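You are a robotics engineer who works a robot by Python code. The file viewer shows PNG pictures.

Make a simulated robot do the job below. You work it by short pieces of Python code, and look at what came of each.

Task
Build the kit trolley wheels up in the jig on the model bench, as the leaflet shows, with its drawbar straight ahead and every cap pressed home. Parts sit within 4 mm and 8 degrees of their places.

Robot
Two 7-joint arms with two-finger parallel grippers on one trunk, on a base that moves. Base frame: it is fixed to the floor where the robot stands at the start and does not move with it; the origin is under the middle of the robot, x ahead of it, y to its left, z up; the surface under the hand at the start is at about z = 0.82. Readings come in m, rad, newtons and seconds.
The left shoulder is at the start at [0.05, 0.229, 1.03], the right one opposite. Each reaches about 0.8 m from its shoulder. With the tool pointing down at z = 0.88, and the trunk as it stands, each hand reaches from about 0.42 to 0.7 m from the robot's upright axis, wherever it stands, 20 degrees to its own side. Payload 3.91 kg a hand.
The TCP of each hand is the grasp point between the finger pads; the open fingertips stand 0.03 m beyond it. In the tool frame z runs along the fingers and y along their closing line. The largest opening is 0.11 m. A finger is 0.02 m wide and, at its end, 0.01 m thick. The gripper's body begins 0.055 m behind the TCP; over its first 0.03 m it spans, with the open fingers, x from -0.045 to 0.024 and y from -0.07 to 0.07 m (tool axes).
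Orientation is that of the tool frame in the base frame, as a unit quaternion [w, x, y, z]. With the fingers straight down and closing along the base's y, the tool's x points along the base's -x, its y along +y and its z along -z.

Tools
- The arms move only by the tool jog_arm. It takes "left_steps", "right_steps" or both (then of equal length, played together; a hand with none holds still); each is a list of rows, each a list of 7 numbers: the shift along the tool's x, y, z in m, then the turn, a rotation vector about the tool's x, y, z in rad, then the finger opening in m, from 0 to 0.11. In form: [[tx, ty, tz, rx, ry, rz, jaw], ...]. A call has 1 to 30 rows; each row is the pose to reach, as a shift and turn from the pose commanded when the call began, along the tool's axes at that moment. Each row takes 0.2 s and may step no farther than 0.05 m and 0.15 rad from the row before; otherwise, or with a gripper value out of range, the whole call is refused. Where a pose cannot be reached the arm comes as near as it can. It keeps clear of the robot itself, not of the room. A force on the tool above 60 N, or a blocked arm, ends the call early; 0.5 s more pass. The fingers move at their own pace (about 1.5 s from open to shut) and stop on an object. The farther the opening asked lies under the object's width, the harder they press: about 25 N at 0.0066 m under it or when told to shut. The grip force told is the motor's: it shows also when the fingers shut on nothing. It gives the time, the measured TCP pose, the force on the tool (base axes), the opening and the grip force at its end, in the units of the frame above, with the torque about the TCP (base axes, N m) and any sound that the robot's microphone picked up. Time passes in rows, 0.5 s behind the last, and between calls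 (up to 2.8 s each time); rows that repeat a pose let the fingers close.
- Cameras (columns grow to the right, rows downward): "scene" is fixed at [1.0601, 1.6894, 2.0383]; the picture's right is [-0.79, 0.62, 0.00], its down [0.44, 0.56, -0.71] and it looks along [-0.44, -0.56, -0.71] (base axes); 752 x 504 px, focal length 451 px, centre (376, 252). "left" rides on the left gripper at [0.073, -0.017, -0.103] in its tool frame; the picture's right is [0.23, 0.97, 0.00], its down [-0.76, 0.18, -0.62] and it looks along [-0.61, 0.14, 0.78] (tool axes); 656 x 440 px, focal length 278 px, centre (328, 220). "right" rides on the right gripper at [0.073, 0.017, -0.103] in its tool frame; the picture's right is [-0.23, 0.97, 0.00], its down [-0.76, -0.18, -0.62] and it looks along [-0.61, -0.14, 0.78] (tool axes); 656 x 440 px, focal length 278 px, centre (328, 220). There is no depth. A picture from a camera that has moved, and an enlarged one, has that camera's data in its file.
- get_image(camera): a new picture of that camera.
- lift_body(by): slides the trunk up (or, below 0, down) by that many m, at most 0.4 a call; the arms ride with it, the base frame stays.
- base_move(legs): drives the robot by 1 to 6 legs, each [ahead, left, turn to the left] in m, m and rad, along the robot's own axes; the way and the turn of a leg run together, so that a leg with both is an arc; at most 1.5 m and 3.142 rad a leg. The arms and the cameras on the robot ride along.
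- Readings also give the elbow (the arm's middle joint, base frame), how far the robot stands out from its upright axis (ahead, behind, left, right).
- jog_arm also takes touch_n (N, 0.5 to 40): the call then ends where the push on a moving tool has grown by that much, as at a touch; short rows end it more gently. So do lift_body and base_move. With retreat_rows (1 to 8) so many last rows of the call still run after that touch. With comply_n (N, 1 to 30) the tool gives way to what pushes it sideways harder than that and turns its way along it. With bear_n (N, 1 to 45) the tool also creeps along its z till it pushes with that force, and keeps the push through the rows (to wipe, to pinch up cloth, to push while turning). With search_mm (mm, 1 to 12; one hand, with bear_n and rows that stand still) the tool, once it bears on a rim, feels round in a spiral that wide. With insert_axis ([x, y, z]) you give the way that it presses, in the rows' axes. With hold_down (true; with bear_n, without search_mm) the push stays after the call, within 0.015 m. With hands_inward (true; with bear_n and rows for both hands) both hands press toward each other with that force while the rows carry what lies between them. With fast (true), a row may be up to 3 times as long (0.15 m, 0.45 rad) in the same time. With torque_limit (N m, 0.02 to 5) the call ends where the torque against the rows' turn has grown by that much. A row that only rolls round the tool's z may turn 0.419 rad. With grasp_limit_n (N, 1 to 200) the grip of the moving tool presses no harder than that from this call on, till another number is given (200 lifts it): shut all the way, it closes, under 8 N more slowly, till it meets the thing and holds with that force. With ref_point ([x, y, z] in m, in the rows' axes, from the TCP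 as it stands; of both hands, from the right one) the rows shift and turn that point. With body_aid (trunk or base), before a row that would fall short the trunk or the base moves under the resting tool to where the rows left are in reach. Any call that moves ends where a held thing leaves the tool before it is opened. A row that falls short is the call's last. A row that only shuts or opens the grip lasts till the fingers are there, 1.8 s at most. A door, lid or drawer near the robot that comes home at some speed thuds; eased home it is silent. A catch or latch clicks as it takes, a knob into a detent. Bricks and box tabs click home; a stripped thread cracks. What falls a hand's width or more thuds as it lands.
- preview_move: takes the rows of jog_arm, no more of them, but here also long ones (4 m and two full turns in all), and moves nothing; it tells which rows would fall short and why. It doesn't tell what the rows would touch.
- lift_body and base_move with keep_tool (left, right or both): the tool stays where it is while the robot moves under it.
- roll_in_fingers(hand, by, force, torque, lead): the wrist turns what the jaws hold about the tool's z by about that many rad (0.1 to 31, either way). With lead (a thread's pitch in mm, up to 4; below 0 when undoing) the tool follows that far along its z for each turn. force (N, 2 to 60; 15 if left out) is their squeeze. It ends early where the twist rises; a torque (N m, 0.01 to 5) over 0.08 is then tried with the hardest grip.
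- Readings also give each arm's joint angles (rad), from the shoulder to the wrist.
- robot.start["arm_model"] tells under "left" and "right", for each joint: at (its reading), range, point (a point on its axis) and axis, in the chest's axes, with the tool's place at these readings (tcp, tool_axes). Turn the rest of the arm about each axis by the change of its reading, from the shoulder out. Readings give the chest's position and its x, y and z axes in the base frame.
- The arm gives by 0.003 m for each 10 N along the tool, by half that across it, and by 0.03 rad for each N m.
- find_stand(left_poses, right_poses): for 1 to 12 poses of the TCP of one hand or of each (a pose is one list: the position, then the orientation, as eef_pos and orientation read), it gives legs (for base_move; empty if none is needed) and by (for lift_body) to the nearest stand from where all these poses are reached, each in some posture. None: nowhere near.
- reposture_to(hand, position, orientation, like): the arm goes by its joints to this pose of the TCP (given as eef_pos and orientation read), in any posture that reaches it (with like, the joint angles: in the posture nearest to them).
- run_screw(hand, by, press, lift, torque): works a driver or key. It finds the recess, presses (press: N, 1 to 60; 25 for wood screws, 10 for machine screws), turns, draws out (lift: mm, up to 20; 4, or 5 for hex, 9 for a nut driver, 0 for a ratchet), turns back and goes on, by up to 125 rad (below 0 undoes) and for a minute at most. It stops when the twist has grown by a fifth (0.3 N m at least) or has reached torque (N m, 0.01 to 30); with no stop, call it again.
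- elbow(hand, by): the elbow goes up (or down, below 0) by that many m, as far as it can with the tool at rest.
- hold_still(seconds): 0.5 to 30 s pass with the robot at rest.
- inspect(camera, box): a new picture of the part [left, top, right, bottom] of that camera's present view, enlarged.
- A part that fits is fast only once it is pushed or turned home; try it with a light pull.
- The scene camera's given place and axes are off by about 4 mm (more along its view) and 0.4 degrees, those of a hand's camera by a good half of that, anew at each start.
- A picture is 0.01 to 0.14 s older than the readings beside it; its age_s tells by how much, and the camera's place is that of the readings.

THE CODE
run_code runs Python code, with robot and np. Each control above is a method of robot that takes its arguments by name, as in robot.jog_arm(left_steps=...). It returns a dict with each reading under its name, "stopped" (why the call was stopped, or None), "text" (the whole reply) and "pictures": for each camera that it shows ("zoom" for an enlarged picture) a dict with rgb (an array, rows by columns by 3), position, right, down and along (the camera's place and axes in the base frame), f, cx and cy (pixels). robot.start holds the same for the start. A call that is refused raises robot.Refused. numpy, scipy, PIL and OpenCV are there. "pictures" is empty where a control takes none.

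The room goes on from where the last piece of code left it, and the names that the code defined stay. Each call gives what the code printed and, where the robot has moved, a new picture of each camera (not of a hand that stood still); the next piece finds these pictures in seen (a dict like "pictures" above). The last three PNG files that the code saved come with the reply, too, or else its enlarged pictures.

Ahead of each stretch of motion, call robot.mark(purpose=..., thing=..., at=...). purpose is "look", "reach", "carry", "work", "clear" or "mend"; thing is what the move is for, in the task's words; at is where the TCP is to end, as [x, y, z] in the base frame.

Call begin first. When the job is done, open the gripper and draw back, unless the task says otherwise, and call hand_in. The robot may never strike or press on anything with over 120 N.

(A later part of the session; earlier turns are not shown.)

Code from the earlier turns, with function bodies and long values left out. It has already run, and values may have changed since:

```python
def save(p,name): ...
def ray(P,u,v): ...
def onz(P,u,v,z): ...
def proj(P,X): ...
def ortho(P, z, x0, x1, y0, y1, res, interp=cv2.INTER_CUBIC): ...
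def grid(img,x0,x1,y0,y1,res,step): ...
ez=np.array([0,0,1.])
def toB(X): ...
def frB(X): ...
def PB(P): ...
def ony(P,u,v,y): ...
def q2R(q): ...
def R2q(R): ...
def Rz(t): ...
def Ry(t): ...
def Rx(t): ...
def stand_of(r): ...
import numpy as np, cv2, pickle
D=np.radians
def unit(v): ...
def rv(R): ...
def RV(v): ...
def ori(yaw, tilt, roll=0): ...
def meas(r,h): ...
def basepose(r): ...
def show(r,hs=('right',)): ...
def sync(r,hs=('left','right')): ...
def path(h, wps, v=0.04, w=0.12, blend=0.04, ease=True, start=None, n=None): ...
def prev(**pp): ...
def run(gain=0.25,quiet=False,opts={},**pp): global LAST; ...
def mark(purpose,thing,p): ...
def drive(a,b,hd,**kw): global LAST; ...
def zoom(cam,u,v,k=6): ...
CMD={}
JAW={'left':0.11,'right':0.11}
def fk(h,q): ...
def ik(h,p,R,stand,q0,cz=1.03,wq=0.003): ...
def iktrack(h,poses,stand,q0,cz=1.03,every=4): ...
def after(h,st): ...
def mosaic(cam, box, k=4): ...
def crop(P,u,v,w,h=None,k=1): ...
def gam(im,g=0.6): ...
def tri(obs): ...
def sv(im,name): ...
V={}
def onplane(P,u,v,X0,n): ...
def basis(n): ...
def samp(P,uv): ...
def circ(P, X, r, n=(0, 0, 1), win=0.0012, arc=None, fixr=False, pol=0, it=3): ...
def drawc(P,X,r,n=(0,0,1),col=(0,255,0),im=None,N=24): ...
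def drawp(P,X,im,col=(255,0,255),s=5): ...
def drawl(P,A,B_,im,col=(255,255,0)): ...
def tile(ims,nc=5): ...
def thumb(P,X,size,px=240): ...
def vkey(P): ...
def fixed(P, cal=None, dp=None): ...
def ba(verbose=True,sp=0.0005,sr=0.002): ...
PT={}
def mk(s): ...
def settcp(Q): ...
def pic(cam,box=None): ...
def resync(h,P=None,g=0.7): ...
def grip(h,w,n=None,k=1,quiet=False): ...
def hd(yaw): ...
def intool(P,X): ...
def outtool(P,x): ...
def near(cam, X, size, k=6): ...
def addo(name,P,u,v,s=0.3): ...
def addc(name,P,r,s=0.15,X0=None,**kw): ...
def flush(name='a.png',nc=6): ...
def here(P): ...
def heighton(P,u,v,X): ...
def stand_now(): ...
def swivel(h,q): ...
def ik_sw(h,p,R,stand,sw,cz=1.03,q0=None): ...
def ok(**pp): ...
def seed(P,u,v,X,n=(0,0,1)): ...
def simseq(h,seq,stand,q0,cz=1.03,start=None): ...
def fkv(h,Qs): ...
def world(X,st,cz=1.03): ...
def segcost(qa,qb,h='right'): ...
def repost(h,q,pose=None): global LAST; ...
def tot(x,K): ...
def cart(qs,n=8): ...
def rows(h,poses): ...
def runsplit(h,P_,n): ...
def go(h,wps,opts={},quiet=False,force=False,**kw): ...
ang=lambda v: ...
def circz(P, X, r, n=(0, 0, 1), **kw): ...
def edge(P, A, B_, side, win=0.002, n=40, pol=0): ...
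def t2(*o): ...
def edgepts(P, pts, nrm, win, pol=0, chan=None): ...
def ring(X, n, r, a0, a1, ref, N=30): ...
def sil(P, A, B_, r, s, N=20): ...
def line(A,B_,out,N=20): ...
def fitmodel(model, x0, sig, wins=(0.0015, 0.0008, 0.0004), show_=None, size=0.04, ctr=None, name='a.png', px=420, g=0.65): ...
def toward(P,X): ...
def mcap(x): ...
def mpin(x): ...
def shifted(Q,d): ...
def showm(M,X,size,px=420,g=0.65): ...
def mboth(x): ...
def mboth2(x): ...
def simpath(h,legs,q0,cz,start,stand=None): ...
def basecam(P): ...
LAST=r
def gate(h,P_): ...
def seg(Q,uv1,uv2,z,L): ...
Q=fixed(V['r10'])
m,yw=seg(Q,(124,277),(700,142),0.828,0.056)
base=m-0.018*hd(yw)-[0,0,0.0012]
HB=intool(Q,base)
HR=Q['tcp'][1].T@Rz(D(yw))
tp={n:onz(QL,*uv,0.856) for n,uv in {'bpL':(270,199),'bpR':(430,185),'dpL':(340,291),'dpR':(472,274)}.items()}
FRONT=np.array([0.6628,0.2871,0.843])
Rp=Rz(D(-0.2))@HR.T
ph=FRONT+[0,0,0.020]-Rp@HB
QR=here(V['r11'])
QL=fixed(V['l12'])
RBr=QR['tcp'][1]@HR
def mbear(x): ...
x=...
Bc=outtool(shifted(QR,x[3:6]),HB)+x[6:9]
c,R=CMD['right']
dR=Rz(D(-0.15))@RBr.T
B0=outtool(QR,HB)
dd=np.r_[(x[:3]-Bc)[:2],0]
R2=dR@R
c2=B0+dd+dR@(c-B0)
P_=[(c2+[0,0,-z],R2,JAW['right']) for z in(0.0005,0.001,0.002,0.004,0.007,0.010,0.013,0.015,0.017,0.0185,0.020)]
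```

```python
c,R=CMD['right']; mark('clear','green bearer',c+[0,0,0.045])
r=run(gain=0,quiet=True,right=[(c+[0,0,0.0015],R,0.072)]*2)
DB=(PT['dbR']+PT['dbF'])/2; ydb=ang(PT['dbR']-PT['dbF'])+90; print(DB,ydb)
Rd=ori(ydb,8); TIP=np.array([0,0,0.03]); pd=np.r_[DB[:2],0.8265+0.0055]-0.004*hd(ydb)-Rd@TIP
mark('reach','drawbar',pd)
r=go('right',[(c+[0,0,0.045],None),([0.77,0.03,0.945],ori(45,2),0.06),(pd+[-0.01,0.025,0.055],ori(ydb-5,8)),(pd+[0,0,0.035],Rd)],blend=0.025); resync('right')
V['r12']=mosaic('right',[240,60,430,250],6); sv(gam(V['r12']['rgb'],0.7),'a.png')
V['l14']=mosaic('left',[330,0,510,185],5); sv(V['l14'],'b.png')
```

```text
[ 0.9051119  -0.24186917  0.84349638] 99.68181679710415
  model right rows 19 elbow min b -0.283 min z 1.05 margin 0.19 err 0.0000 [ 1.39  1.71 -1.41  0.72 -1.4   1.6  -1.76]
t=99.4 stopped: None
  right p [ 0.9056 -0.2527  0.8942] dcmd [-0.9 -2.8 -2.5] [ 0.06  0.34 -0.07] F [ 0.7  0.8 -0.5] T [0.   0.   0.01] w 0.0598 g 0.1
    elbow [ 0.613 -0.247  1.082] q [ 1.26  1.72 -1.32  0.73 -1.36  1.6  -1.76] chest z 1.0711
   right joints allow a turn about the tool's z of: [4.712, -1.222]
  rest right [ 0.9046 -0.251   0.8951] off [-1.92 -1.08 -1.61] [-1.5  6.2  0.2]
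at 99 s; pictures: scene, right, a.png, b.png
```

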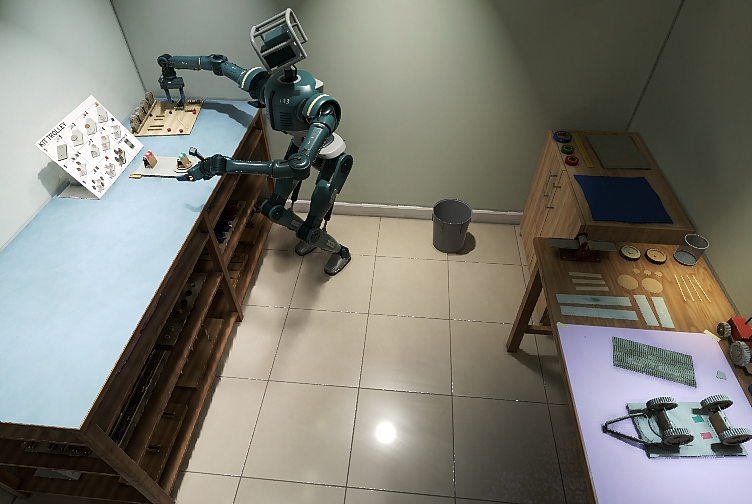

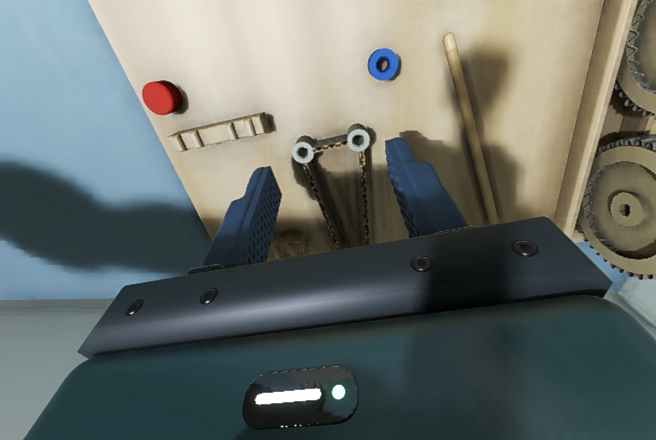

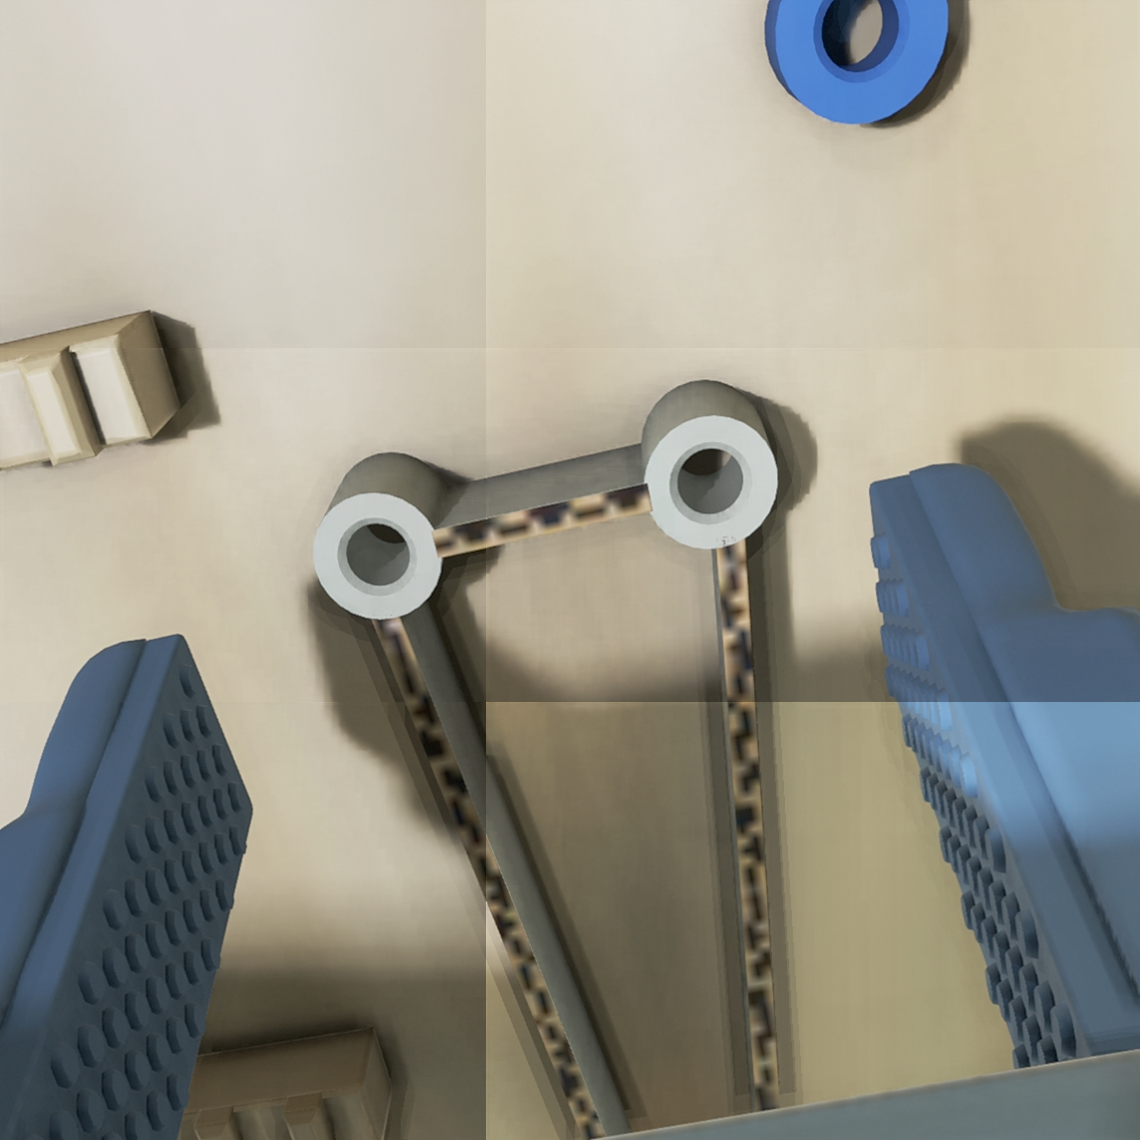

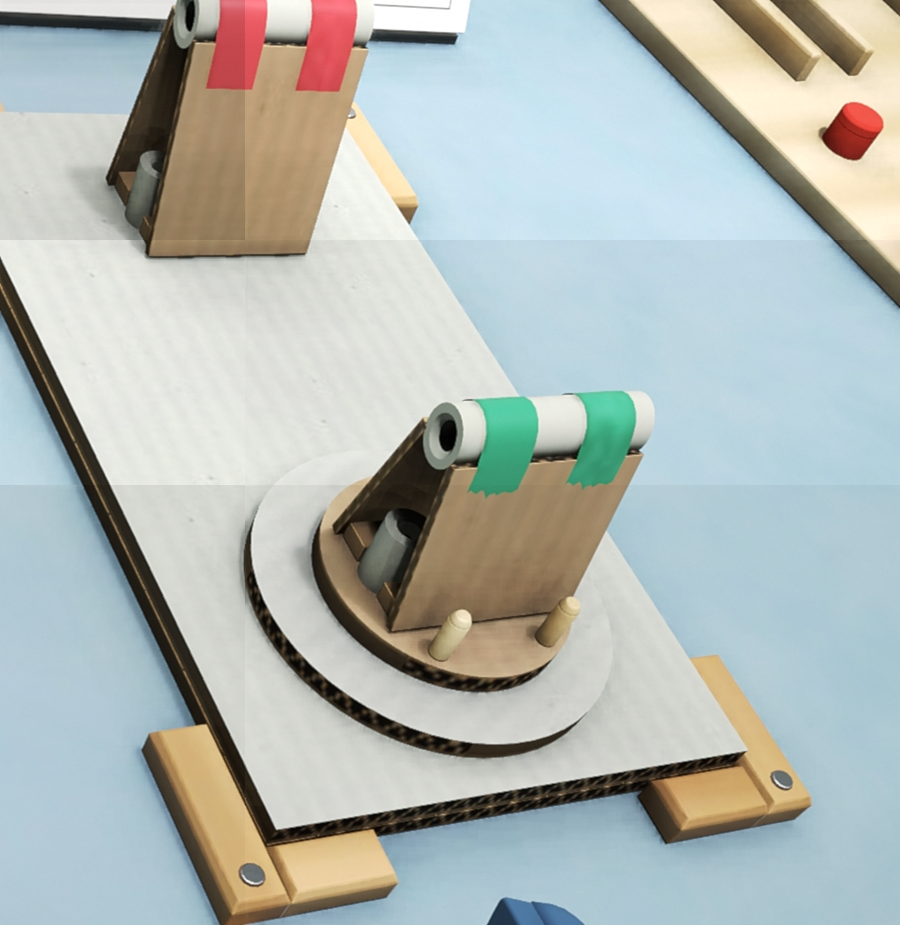

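```python
V['r12w']=mosaic('right',[547,0,656,300],6); V['r12a']=mosaic('right',[420,20,530,240],5)
Q=here(V['r12']); a,_,e1,_=circ(Q,PT['dbR'],0.0066,win=0.002); b,_,e2,_=circ(Q,PT['dbF'],0.0066,win=0.002); print(a,b,np.linalg.norm(a-b),e1,e2)
DB=(a+b)/2; ydb=ang(a-b)+90; Rd=ori(ydb,8); pd=np.r_[DB[:2],0.8265+0.0055]-0.004*hd(ydb)-Rd@TIP; print(ydb,pd-CMD['right'][0])
r=go('right',[(pd,Rd)],v=0.012); r=grip('right',0.038,20); resync('right')
V['r13']=mosaic('right',[270,110,400,250],6); sv(gam(V['r13']['rgb'],0.7),'a.png'); sv(gam(V['r12w']['rgb'],0.7),'b.png')
```

```text
[ 0.92035705 -0.23802764  0.84347754] [ 0.8866139  -0.24384596  0.84351521] 0.03424112371763237 0.012725057025114592 0.01142324100343858
99.78329176743857 [ 0.00031004  0.00201307 -0.0333906 ]
t=100.6 stopped: None
  right p [ 0.9053 -0.2495  0.8601] dcmd [ 0.5 -0.6 -1.6] [-0.09 -0.09 -0.2 ] F [ 0.7 -0.2 -0.7] T [-0.03  0.    0.  ] w 0.0598 g 0.0
    elbow [ 0.611 -0.251  1.081] q [ 1.23  1.72 -1.47  0.75 -1.23  1.47 -1.77] chest z 1.0711
   right joints allow a turn about the tool's z of: [4.712, -1.222]
t=101.6 stopped: None
  right p [ 0.9056 -0.2476  0.8606] dcmd [ 0.7  1.3 -1.1] [-0.09 -0.09 -0.2 ] F [ 0.4  0.6 -1.1] T [-0.01  0.02  0.02] w 0.046 g 18.0
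    elbow [ 0.611 -0.251  1.081] q [ 1.23  1.72 -1.47  0.76 -1.23  1.47 -1.77] chest z 1.0711
   right joints allow a turn about the tool's z of: [4.712, -1.222]
  rest right [ 0.9051 -0.2476  0.8592] off [ 0.21  1.36 -2.47] [-3.2 -2.6 -4. ]
at 102 s; pictures: scene, right, a.png, b.png
```

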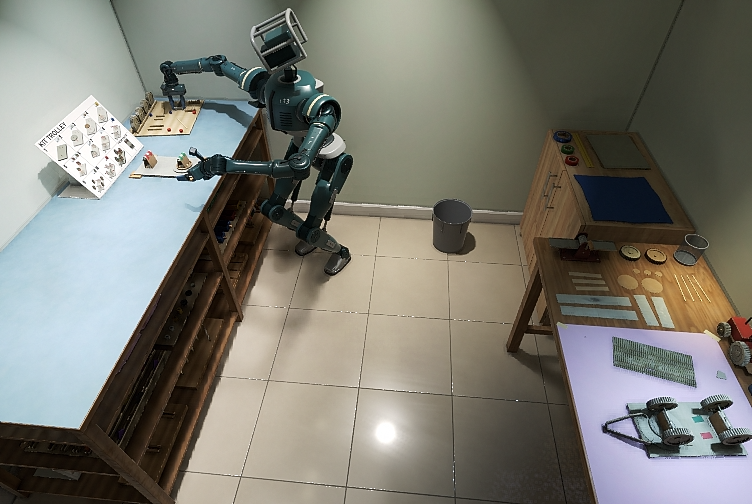

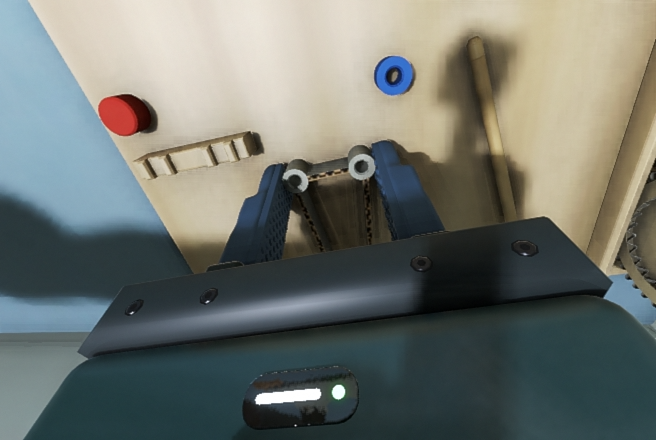

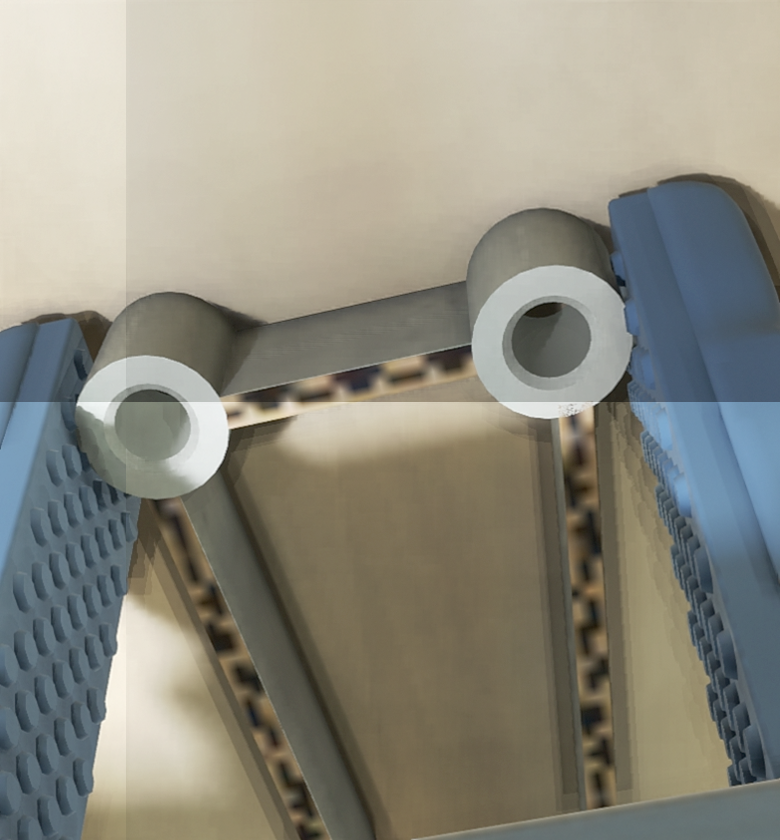

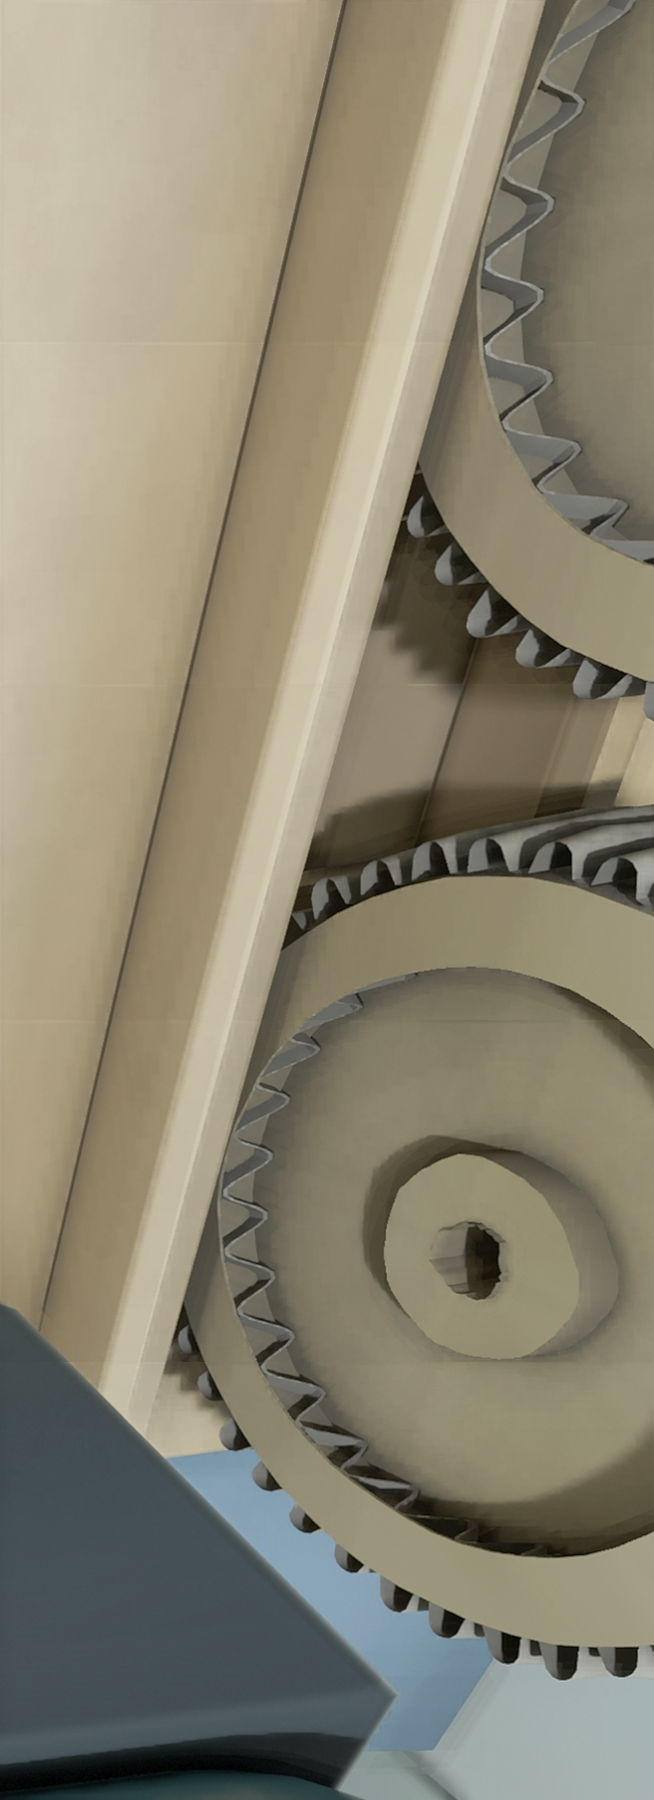

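```python
Q=fixed(V['r13']); a,_,e1,_=circ(Q,onz(Q,553,341,0.843),0.0066); b,_,e2,_=circ(Q,onz(Q,152,426,0.843),0.0066); k=0.03424/np.linalg.norm(a-b)
a=Q['position']+(a-Q['position'])*k; b=Q['position']+(b-Q['position'])*k; ydb=ang(a-b)+90; print(a,b,k,ydb,e1,e2)
HB=intool(Q,(a+b)/2); HR=Q['tcp'][1].T@Rz(D(ydb)); print(HB)
DBT=np.array([0.6630-0.0262,0.2872,0.8432]); Rp=Rz(D(-0.1))@HR.T; ph=DBT+[0,0,0.017+0.021]-Rp@HB
c=CMD['right'][0]; mark('carry','drawbar',ph-[0,0,0.02])
r=go('right',[(c+[0,0,0.045],None),([0.76,0.02,0.94],ori(48,8)),(ph+[-0.012,-0.04,0.04],ori(4,8)),(ph+[-0.005,0,0.02],Rp),(ph,Rp)],blend=0.02); resync('right')
V['r14']=mosaic('right',[240,60,430,250],6); sv(gam(V['r14']['rgb'],0.7),'a.png')
V['l15']=mosaic('left',[380,80,489,153],6); sv(cv2.resize(gam(V['l15']['rgb'],0.6),None,fx=1.6,fy=1.6,interpolation=cv2.INTER_CUBIC),'b.png')
```

```text
[ 0.92083425 -0.23828671  0.84265327] [ 0.88710105 -0.24415604  0.84265327] 1.0026682604093662 99.87023012841696 0.01278603435895443 0.01894594540451665
[ 0.00420198 -0.00006856  0.01731703]
  model right rows 20 elbow min b -0.292 min z 1.03 margin 0.12 err 0.0000 [ 1.33  0.83 -1.21  1.78 -1.83  1.82  1.85]
t=106.0 stopped: None
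  right p [0.6303 0.2849 0.8989] dcmd [ 0.  -2.3  1.1] [ 0.15 -0.35 -0.01] F [0.2 0.2 0.1] T [ 0.04 -0.01 -0.01] w 0.046 g 17.7
    elbow [ 0.674 -0.003  1.04 ] q [ 1.4   0.85 -1.3   1.8  -1.79  1.78  1.87] chest z 1.0713
   right joints allow a turn about the tool's z of: [1.222, -4.887]
  rest right [0.6304 0.2867 0.8988] off [ 0.14 -0.51  1.01] [ 4.9 -5.6  1.1]
at 106 s; pictures: scene, right, a.png, b.png
```

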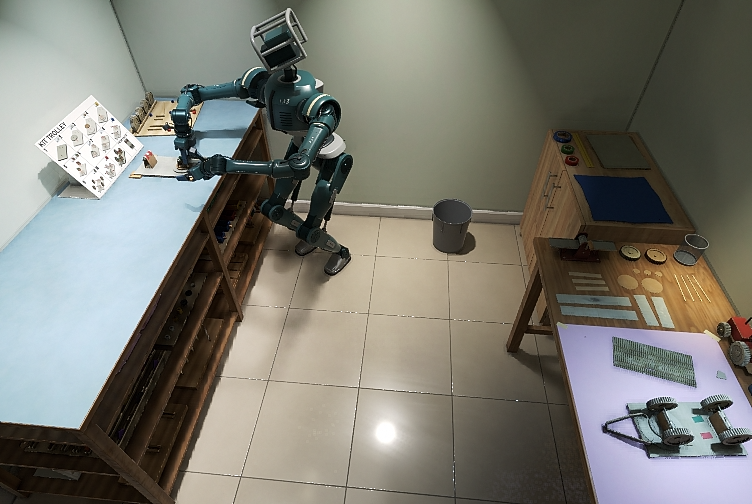

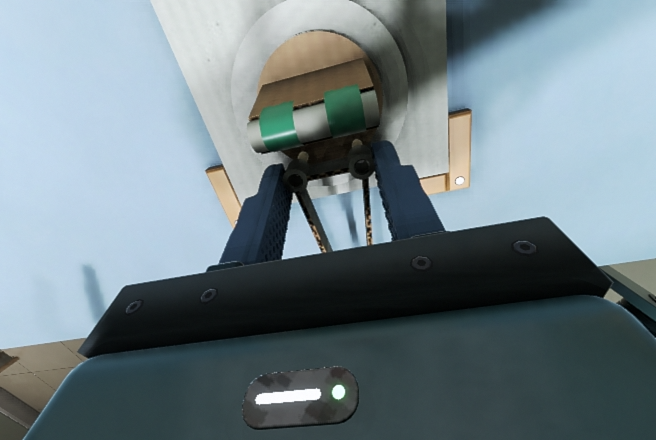

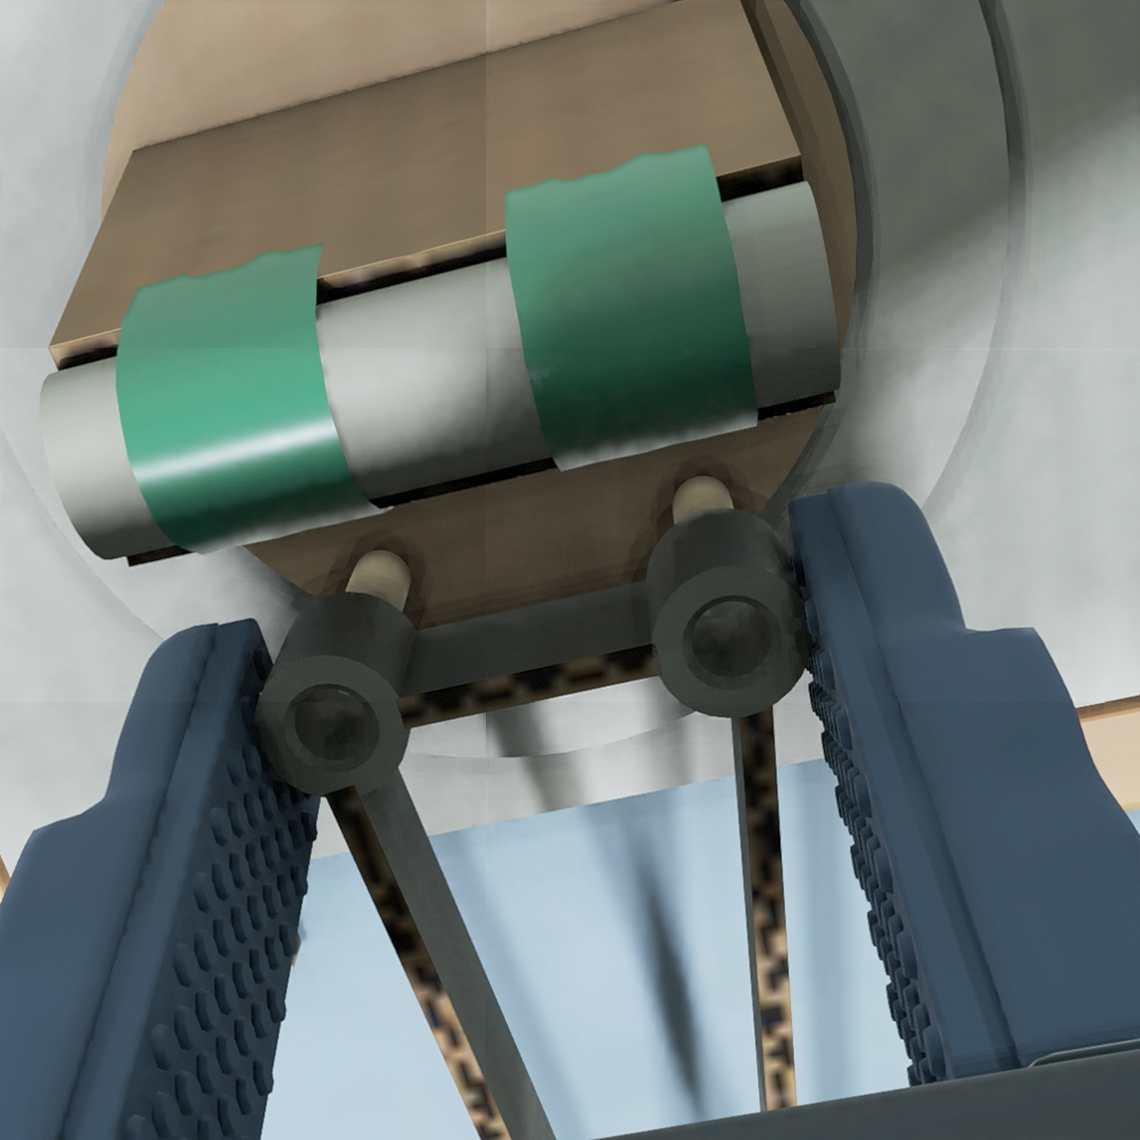

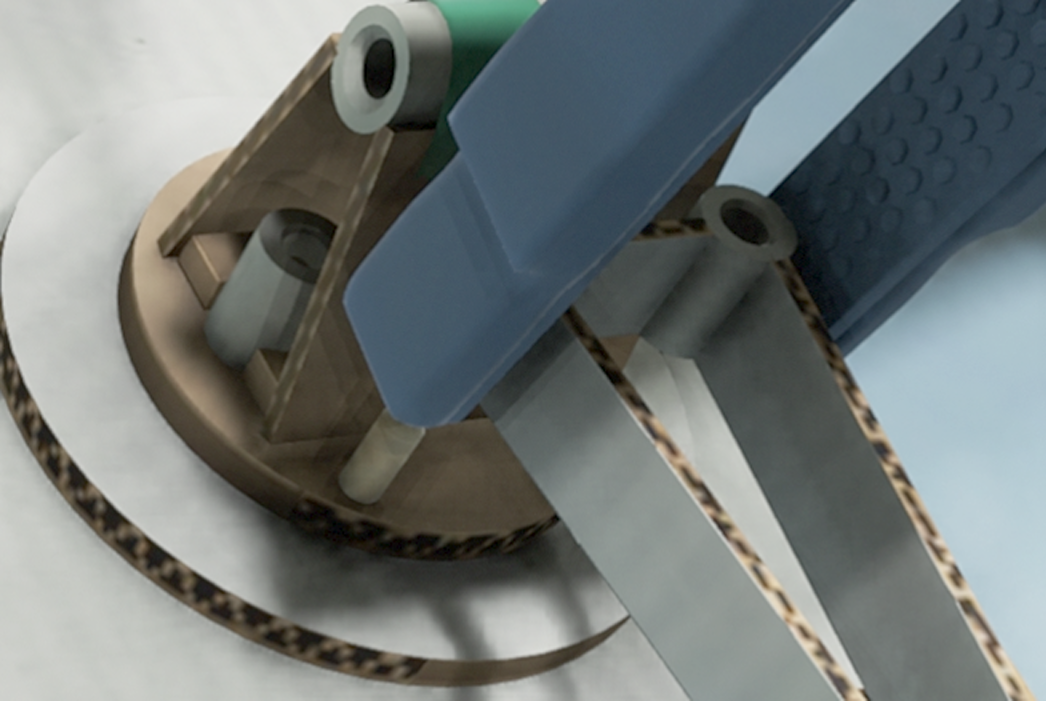

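```python
Q=here(V['r14'])
def pair(Q,a,b,L):
    k=L/np.linalg.norm(a-b); a=Q['position']+(a-Q['position'])*k; b=Q['position']+(b-Q['position'])*k; return (a+b)/2,ang(a-b)-90
zs=outtool(Q,HB)[2]
a,_,e1,_=circ(Q,onz(Q,333,726,zs),0.0066,win=0.0006); b,_,e2,_=circ(Q,onz(Q,730,641,zs),0.0066,win=0.0006); S_,ys=pair(Q,a,b,0.03424); print(S_,ys,e1,e2,outtool(Q,HB))
def mp(x):
    out=[]
    for s in(1,-1):
        A=x[:3]+s*0.01712*hd(np.degrees(x[3])+90); out+=[(Q,ring(A,ez,0.003,-70,70,toward(Q,A),16),{}),(Q,sil(Q,A+[0,0,0.0005],A+[0,0,0.004],0.003,1,8),{}),(Q,sil(Q,A+[0,0,0.0005],A+[0,0,0.004],0.003,-1,8),{})]
    return out
m0,y0=pair(Q,onz(Q,381,579,0.843),onz(Q,703,503,0.843),0.03424); print(m0,y0)
x=fitmodel(mp,np.r_[m0[:2],zs-0.0385,D(y0)],[0.002,0.002,0.001,0.02],wins=(0.0008,0.0005,0.0003)); showm(mp(x),x[:3],0.055,700); flush()
print((x[:3]-S_)*1000,np.degrees(x[3])-ys)
```

```text
[0.63711616 0.28678245 0.88235594] 0.08752500612507674 0.033679486839742936 0.020761390788217975 [0.63703571 0.28677864 0.88225171]
[0.63746727 0.28692988 0.8429767 ] 0.6195081864154446
  fit [0.6371 0.2871 0.8418 0.0033] sd*1e3 [0.06 0.03 0.23 1.83] res [0.03 0.03 0.05 0.01 0.08 0.04]
[ -0.05821254   0.27053343 -40.58273842] 0.09991119445525684
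at 106 s; pictures: a.png
```

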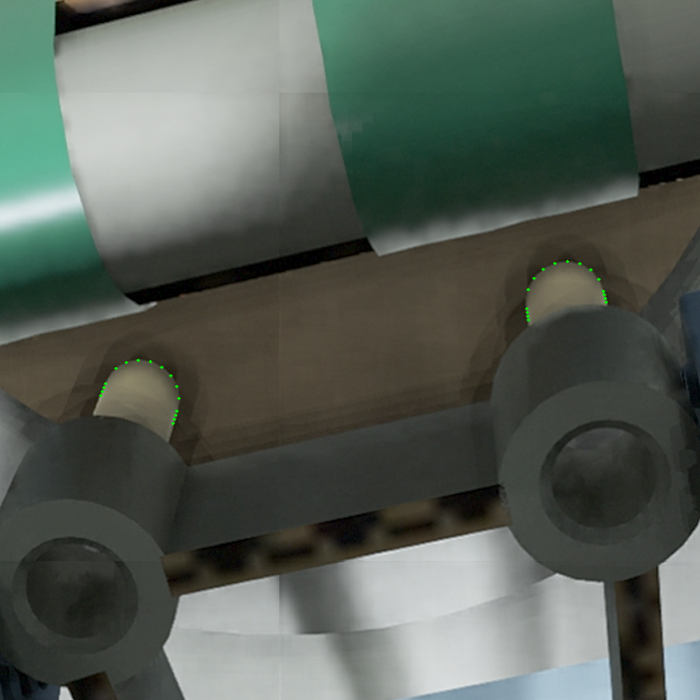

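```python
c,R=CMD['right']; dd=np.array([0.0001,0.0002,0]); R2=Ry(0.003)@R
mark('carry','drawbar',c+dd+[0,0,-0.023])
P_=[(c+dd+[0,0,-z],R2,JAW['right']) for z in(0.003,0.006,0.009,0.011,0.014,0.017,0.020,0.022,0.0235,0.025,0.0265)]
r=run(gain=0,right=P_,opts={'touch_n':7}); resync('right'); print(c-CMD['right'][0])
V['l16']=mosaic('left',[370,70,560,220],5); sv(gam(V['l16']['rgb'],0.7),'b.png')
```

```text
t=108.4 stopped: None
  right p [0.6304 0.2868 0.8755] dcmd [-0.2 -0.1  3.2] [-0.13  0.42  0.07] F [-1.3 -0.2  2.9] T [-0.04 -0.04  0.  ] w 0.046 g 18.0
    elbow [ 0.678 -0.006  1.029] q [ 1.35  0.85 -1.31  1.79 -1.82  1.73  1.86] chest z 1.0713
   right joints allow a turn about the tool's z of: [1.222, -4.887] | heard: snap
  rest right [0.6302 0.2851 0.8751] off [-0.31 -1.84  2.76] [-3.4  5.9  1.8]
[0.00011854 0.00108863 0.02457009]
at 108 s; pictures: scene, right, b.png
```

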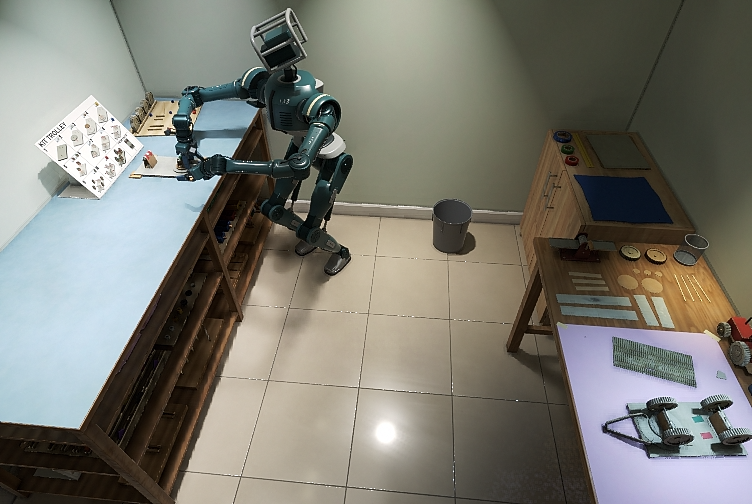

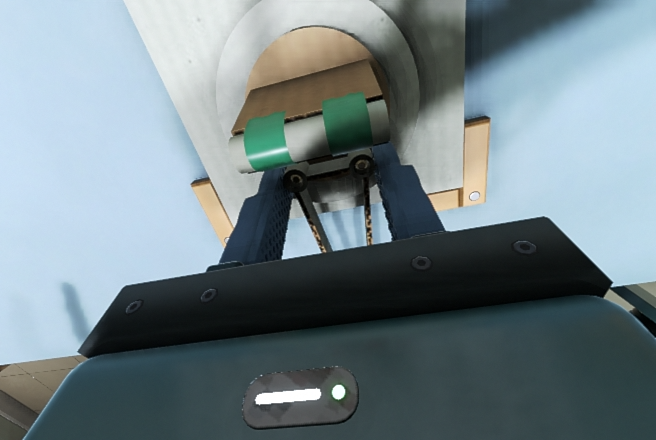

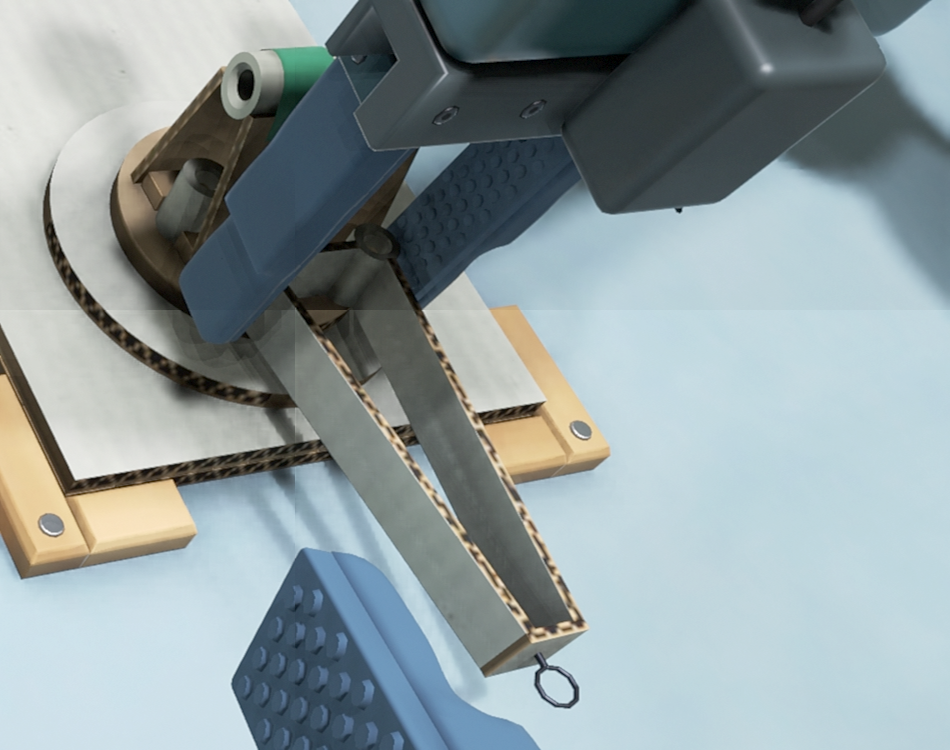

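```python
c,R=CMD['right']; mark('clear','drawbar',c+[0,0,0.05])
r=run(gain=0,quiet=True,right=[(c+[0,0,0.0015],R,0.058)]*2)
A1=np.array([0.8790,-0.1465,0.8295]); y1_=134.1
Ra=ori(y1_,6); pa=A1+0.016*hd(y1_)+[0,0,-0.001]-Ra@TIP
mark('reach','axle',pa)
PR=path('right',[(c+[-0.003,0,0.06],None),([0.72,0.10,0.95],ori(50,6),0.02),(pa+[-0.02,0.03,0.06],ori(y1_-8,6)),(pa+[0,0,0.03],Ra)],blend=0.025)
PL=path('left',[([0.575,0.50,0.918],ori(-25,90),0.02)],n=len(PR))
if ok(right=PR,left=PL) and gate('right',PR):
    iktrack('left',PL,stand_now(),LAST['left_joint angles'],LAST['chest position'][2],every=30)
    r=run(gain=0,right=PR,left=PL); resync('right'); resync('left')
    V['a1']=mosaic('right',[270,0,400,250],5); sv(gam(V['a1']['rgb'],0.8),'a.png')
```

```text
model right rows 24 elbow min b -0.268 min z 1.03 margin 0.17 err 0.0000 [ 1.34  1.75 -1.38  1.22 -1.42  1.58 -1.91]
0 [0.502 0.5   0.969] err 0.0000 [ 1.37  0.48 -1.31  1.33 -1.    0.78 -0.88] elbow [0.05 0.51 1.02]
23 [0.575 0.5   0.918] err 0.0000 [ 1.05  0.13 -0.95  0.85 -0.75  0.85 -1.55] elbow [0.13 0.45 0.93]
t=114.4 stopped: None
  right p [ 0.8684 -0.1375  0.8863] dcmd [-1.7 -0.3 -2. ] [ 0.27  0.31 -0.16] F [ 0.1 -1.1  0. ] T [ 0.01 -0.    0.  ] w 0.0204 g 0.1
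    elbow [ 0.604 -0.258  1.084] q [ 1.25  1.76 -1.31  1.23 -1.39  1.58 -1.9 ] chest z 1.0667
  left p [0.5755 0.4989 0.9184] dcmd [ 0.5 -1.1  0.4] [0.12 0.27 0.2 ] F [-0.2 -0.1  0.1] T [-0.01 -0.01 -0.03] w 0.0197 g 0.0
    elbow [0.127 0.449 0.922] q [ 1.05  0.14 -0.95  0.88 -0.76  0.83 -1.52] chest z 1.0667
   left joints allow a turn about the tool's z of: [1.571, -5.061] | right joints allow a turn about the tool's z of: [4.887, -1.047]
  rest right [ 0.8689 -0.1365  0.8877] off [-1.11  0.74 -0.68] [ 1.8  3.1 -4. ]
  rest left [0.5751 0.4998 0.9183] off [ 0.11 -0.19  0.35] [1.4 6.7 0.9]
at 114 s; pictures: scene, right, left, a.png
```

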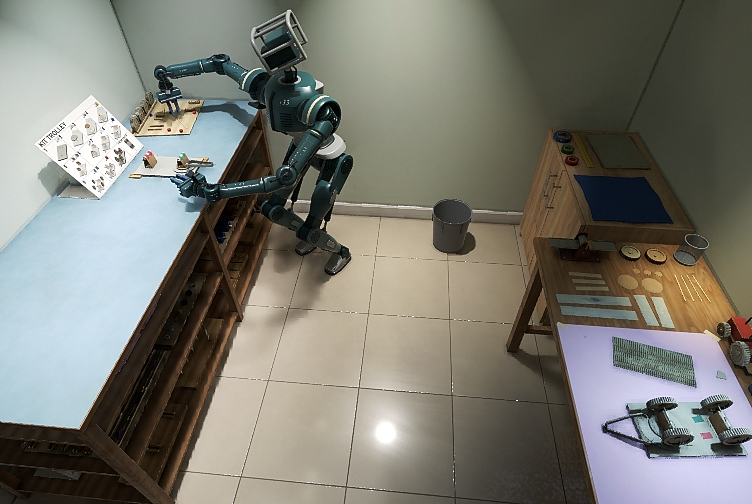

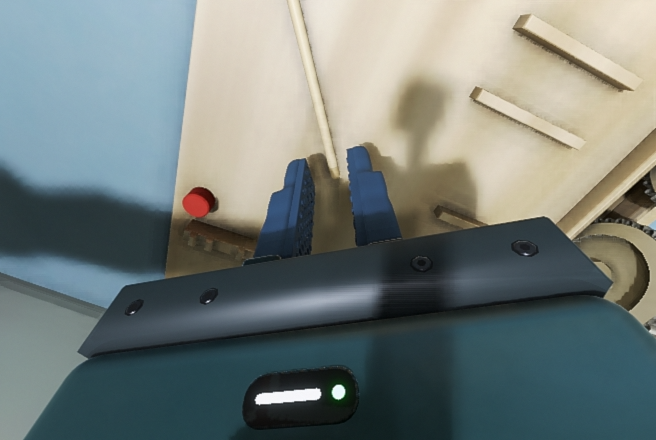

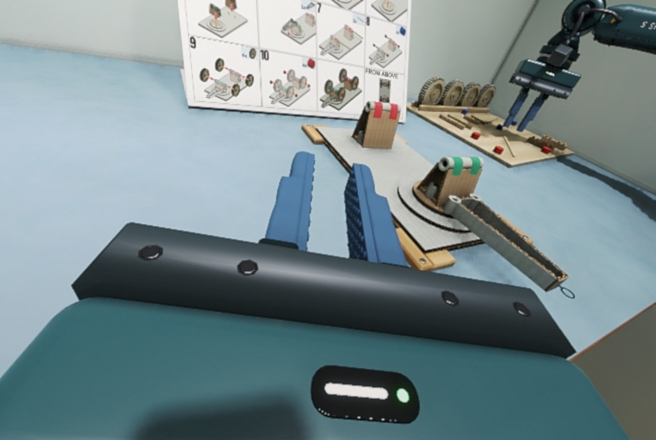

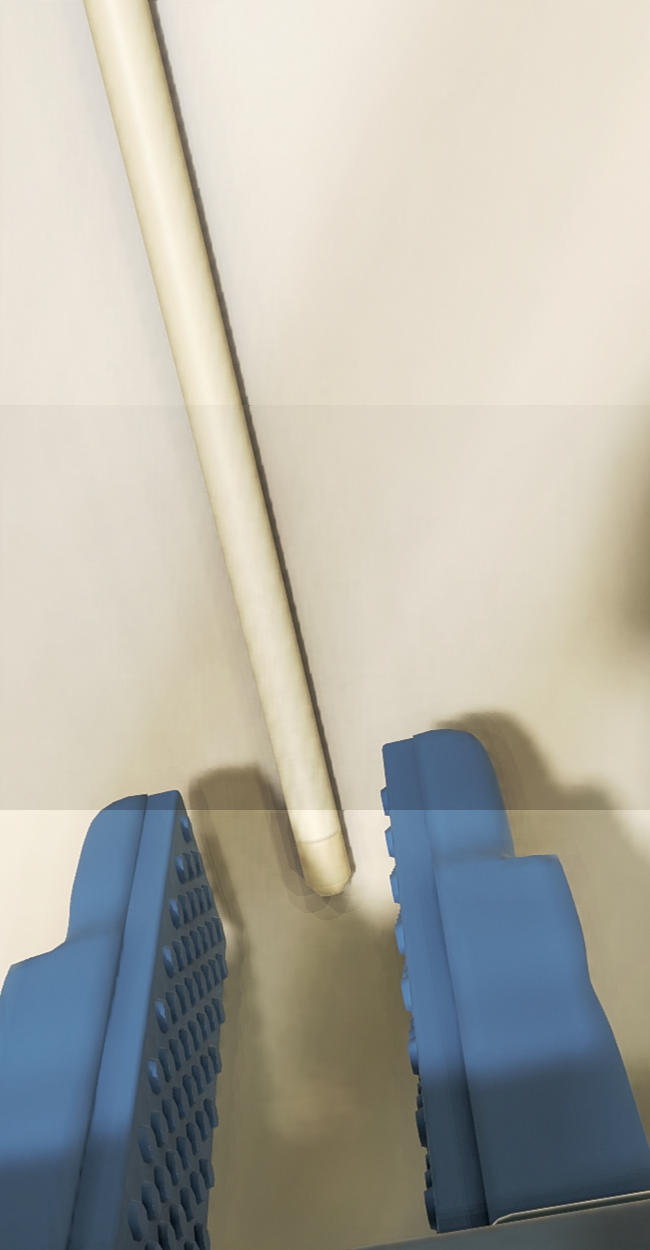

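```python
sv(mosaic('left',[180,0,415,120],6),'a.png')
V['l17']=mosaic('left',[295,70,590,305],5); sv(V['l17'],'b.png')
```

```text
at 114 s; pictures: a.png, b.png
```

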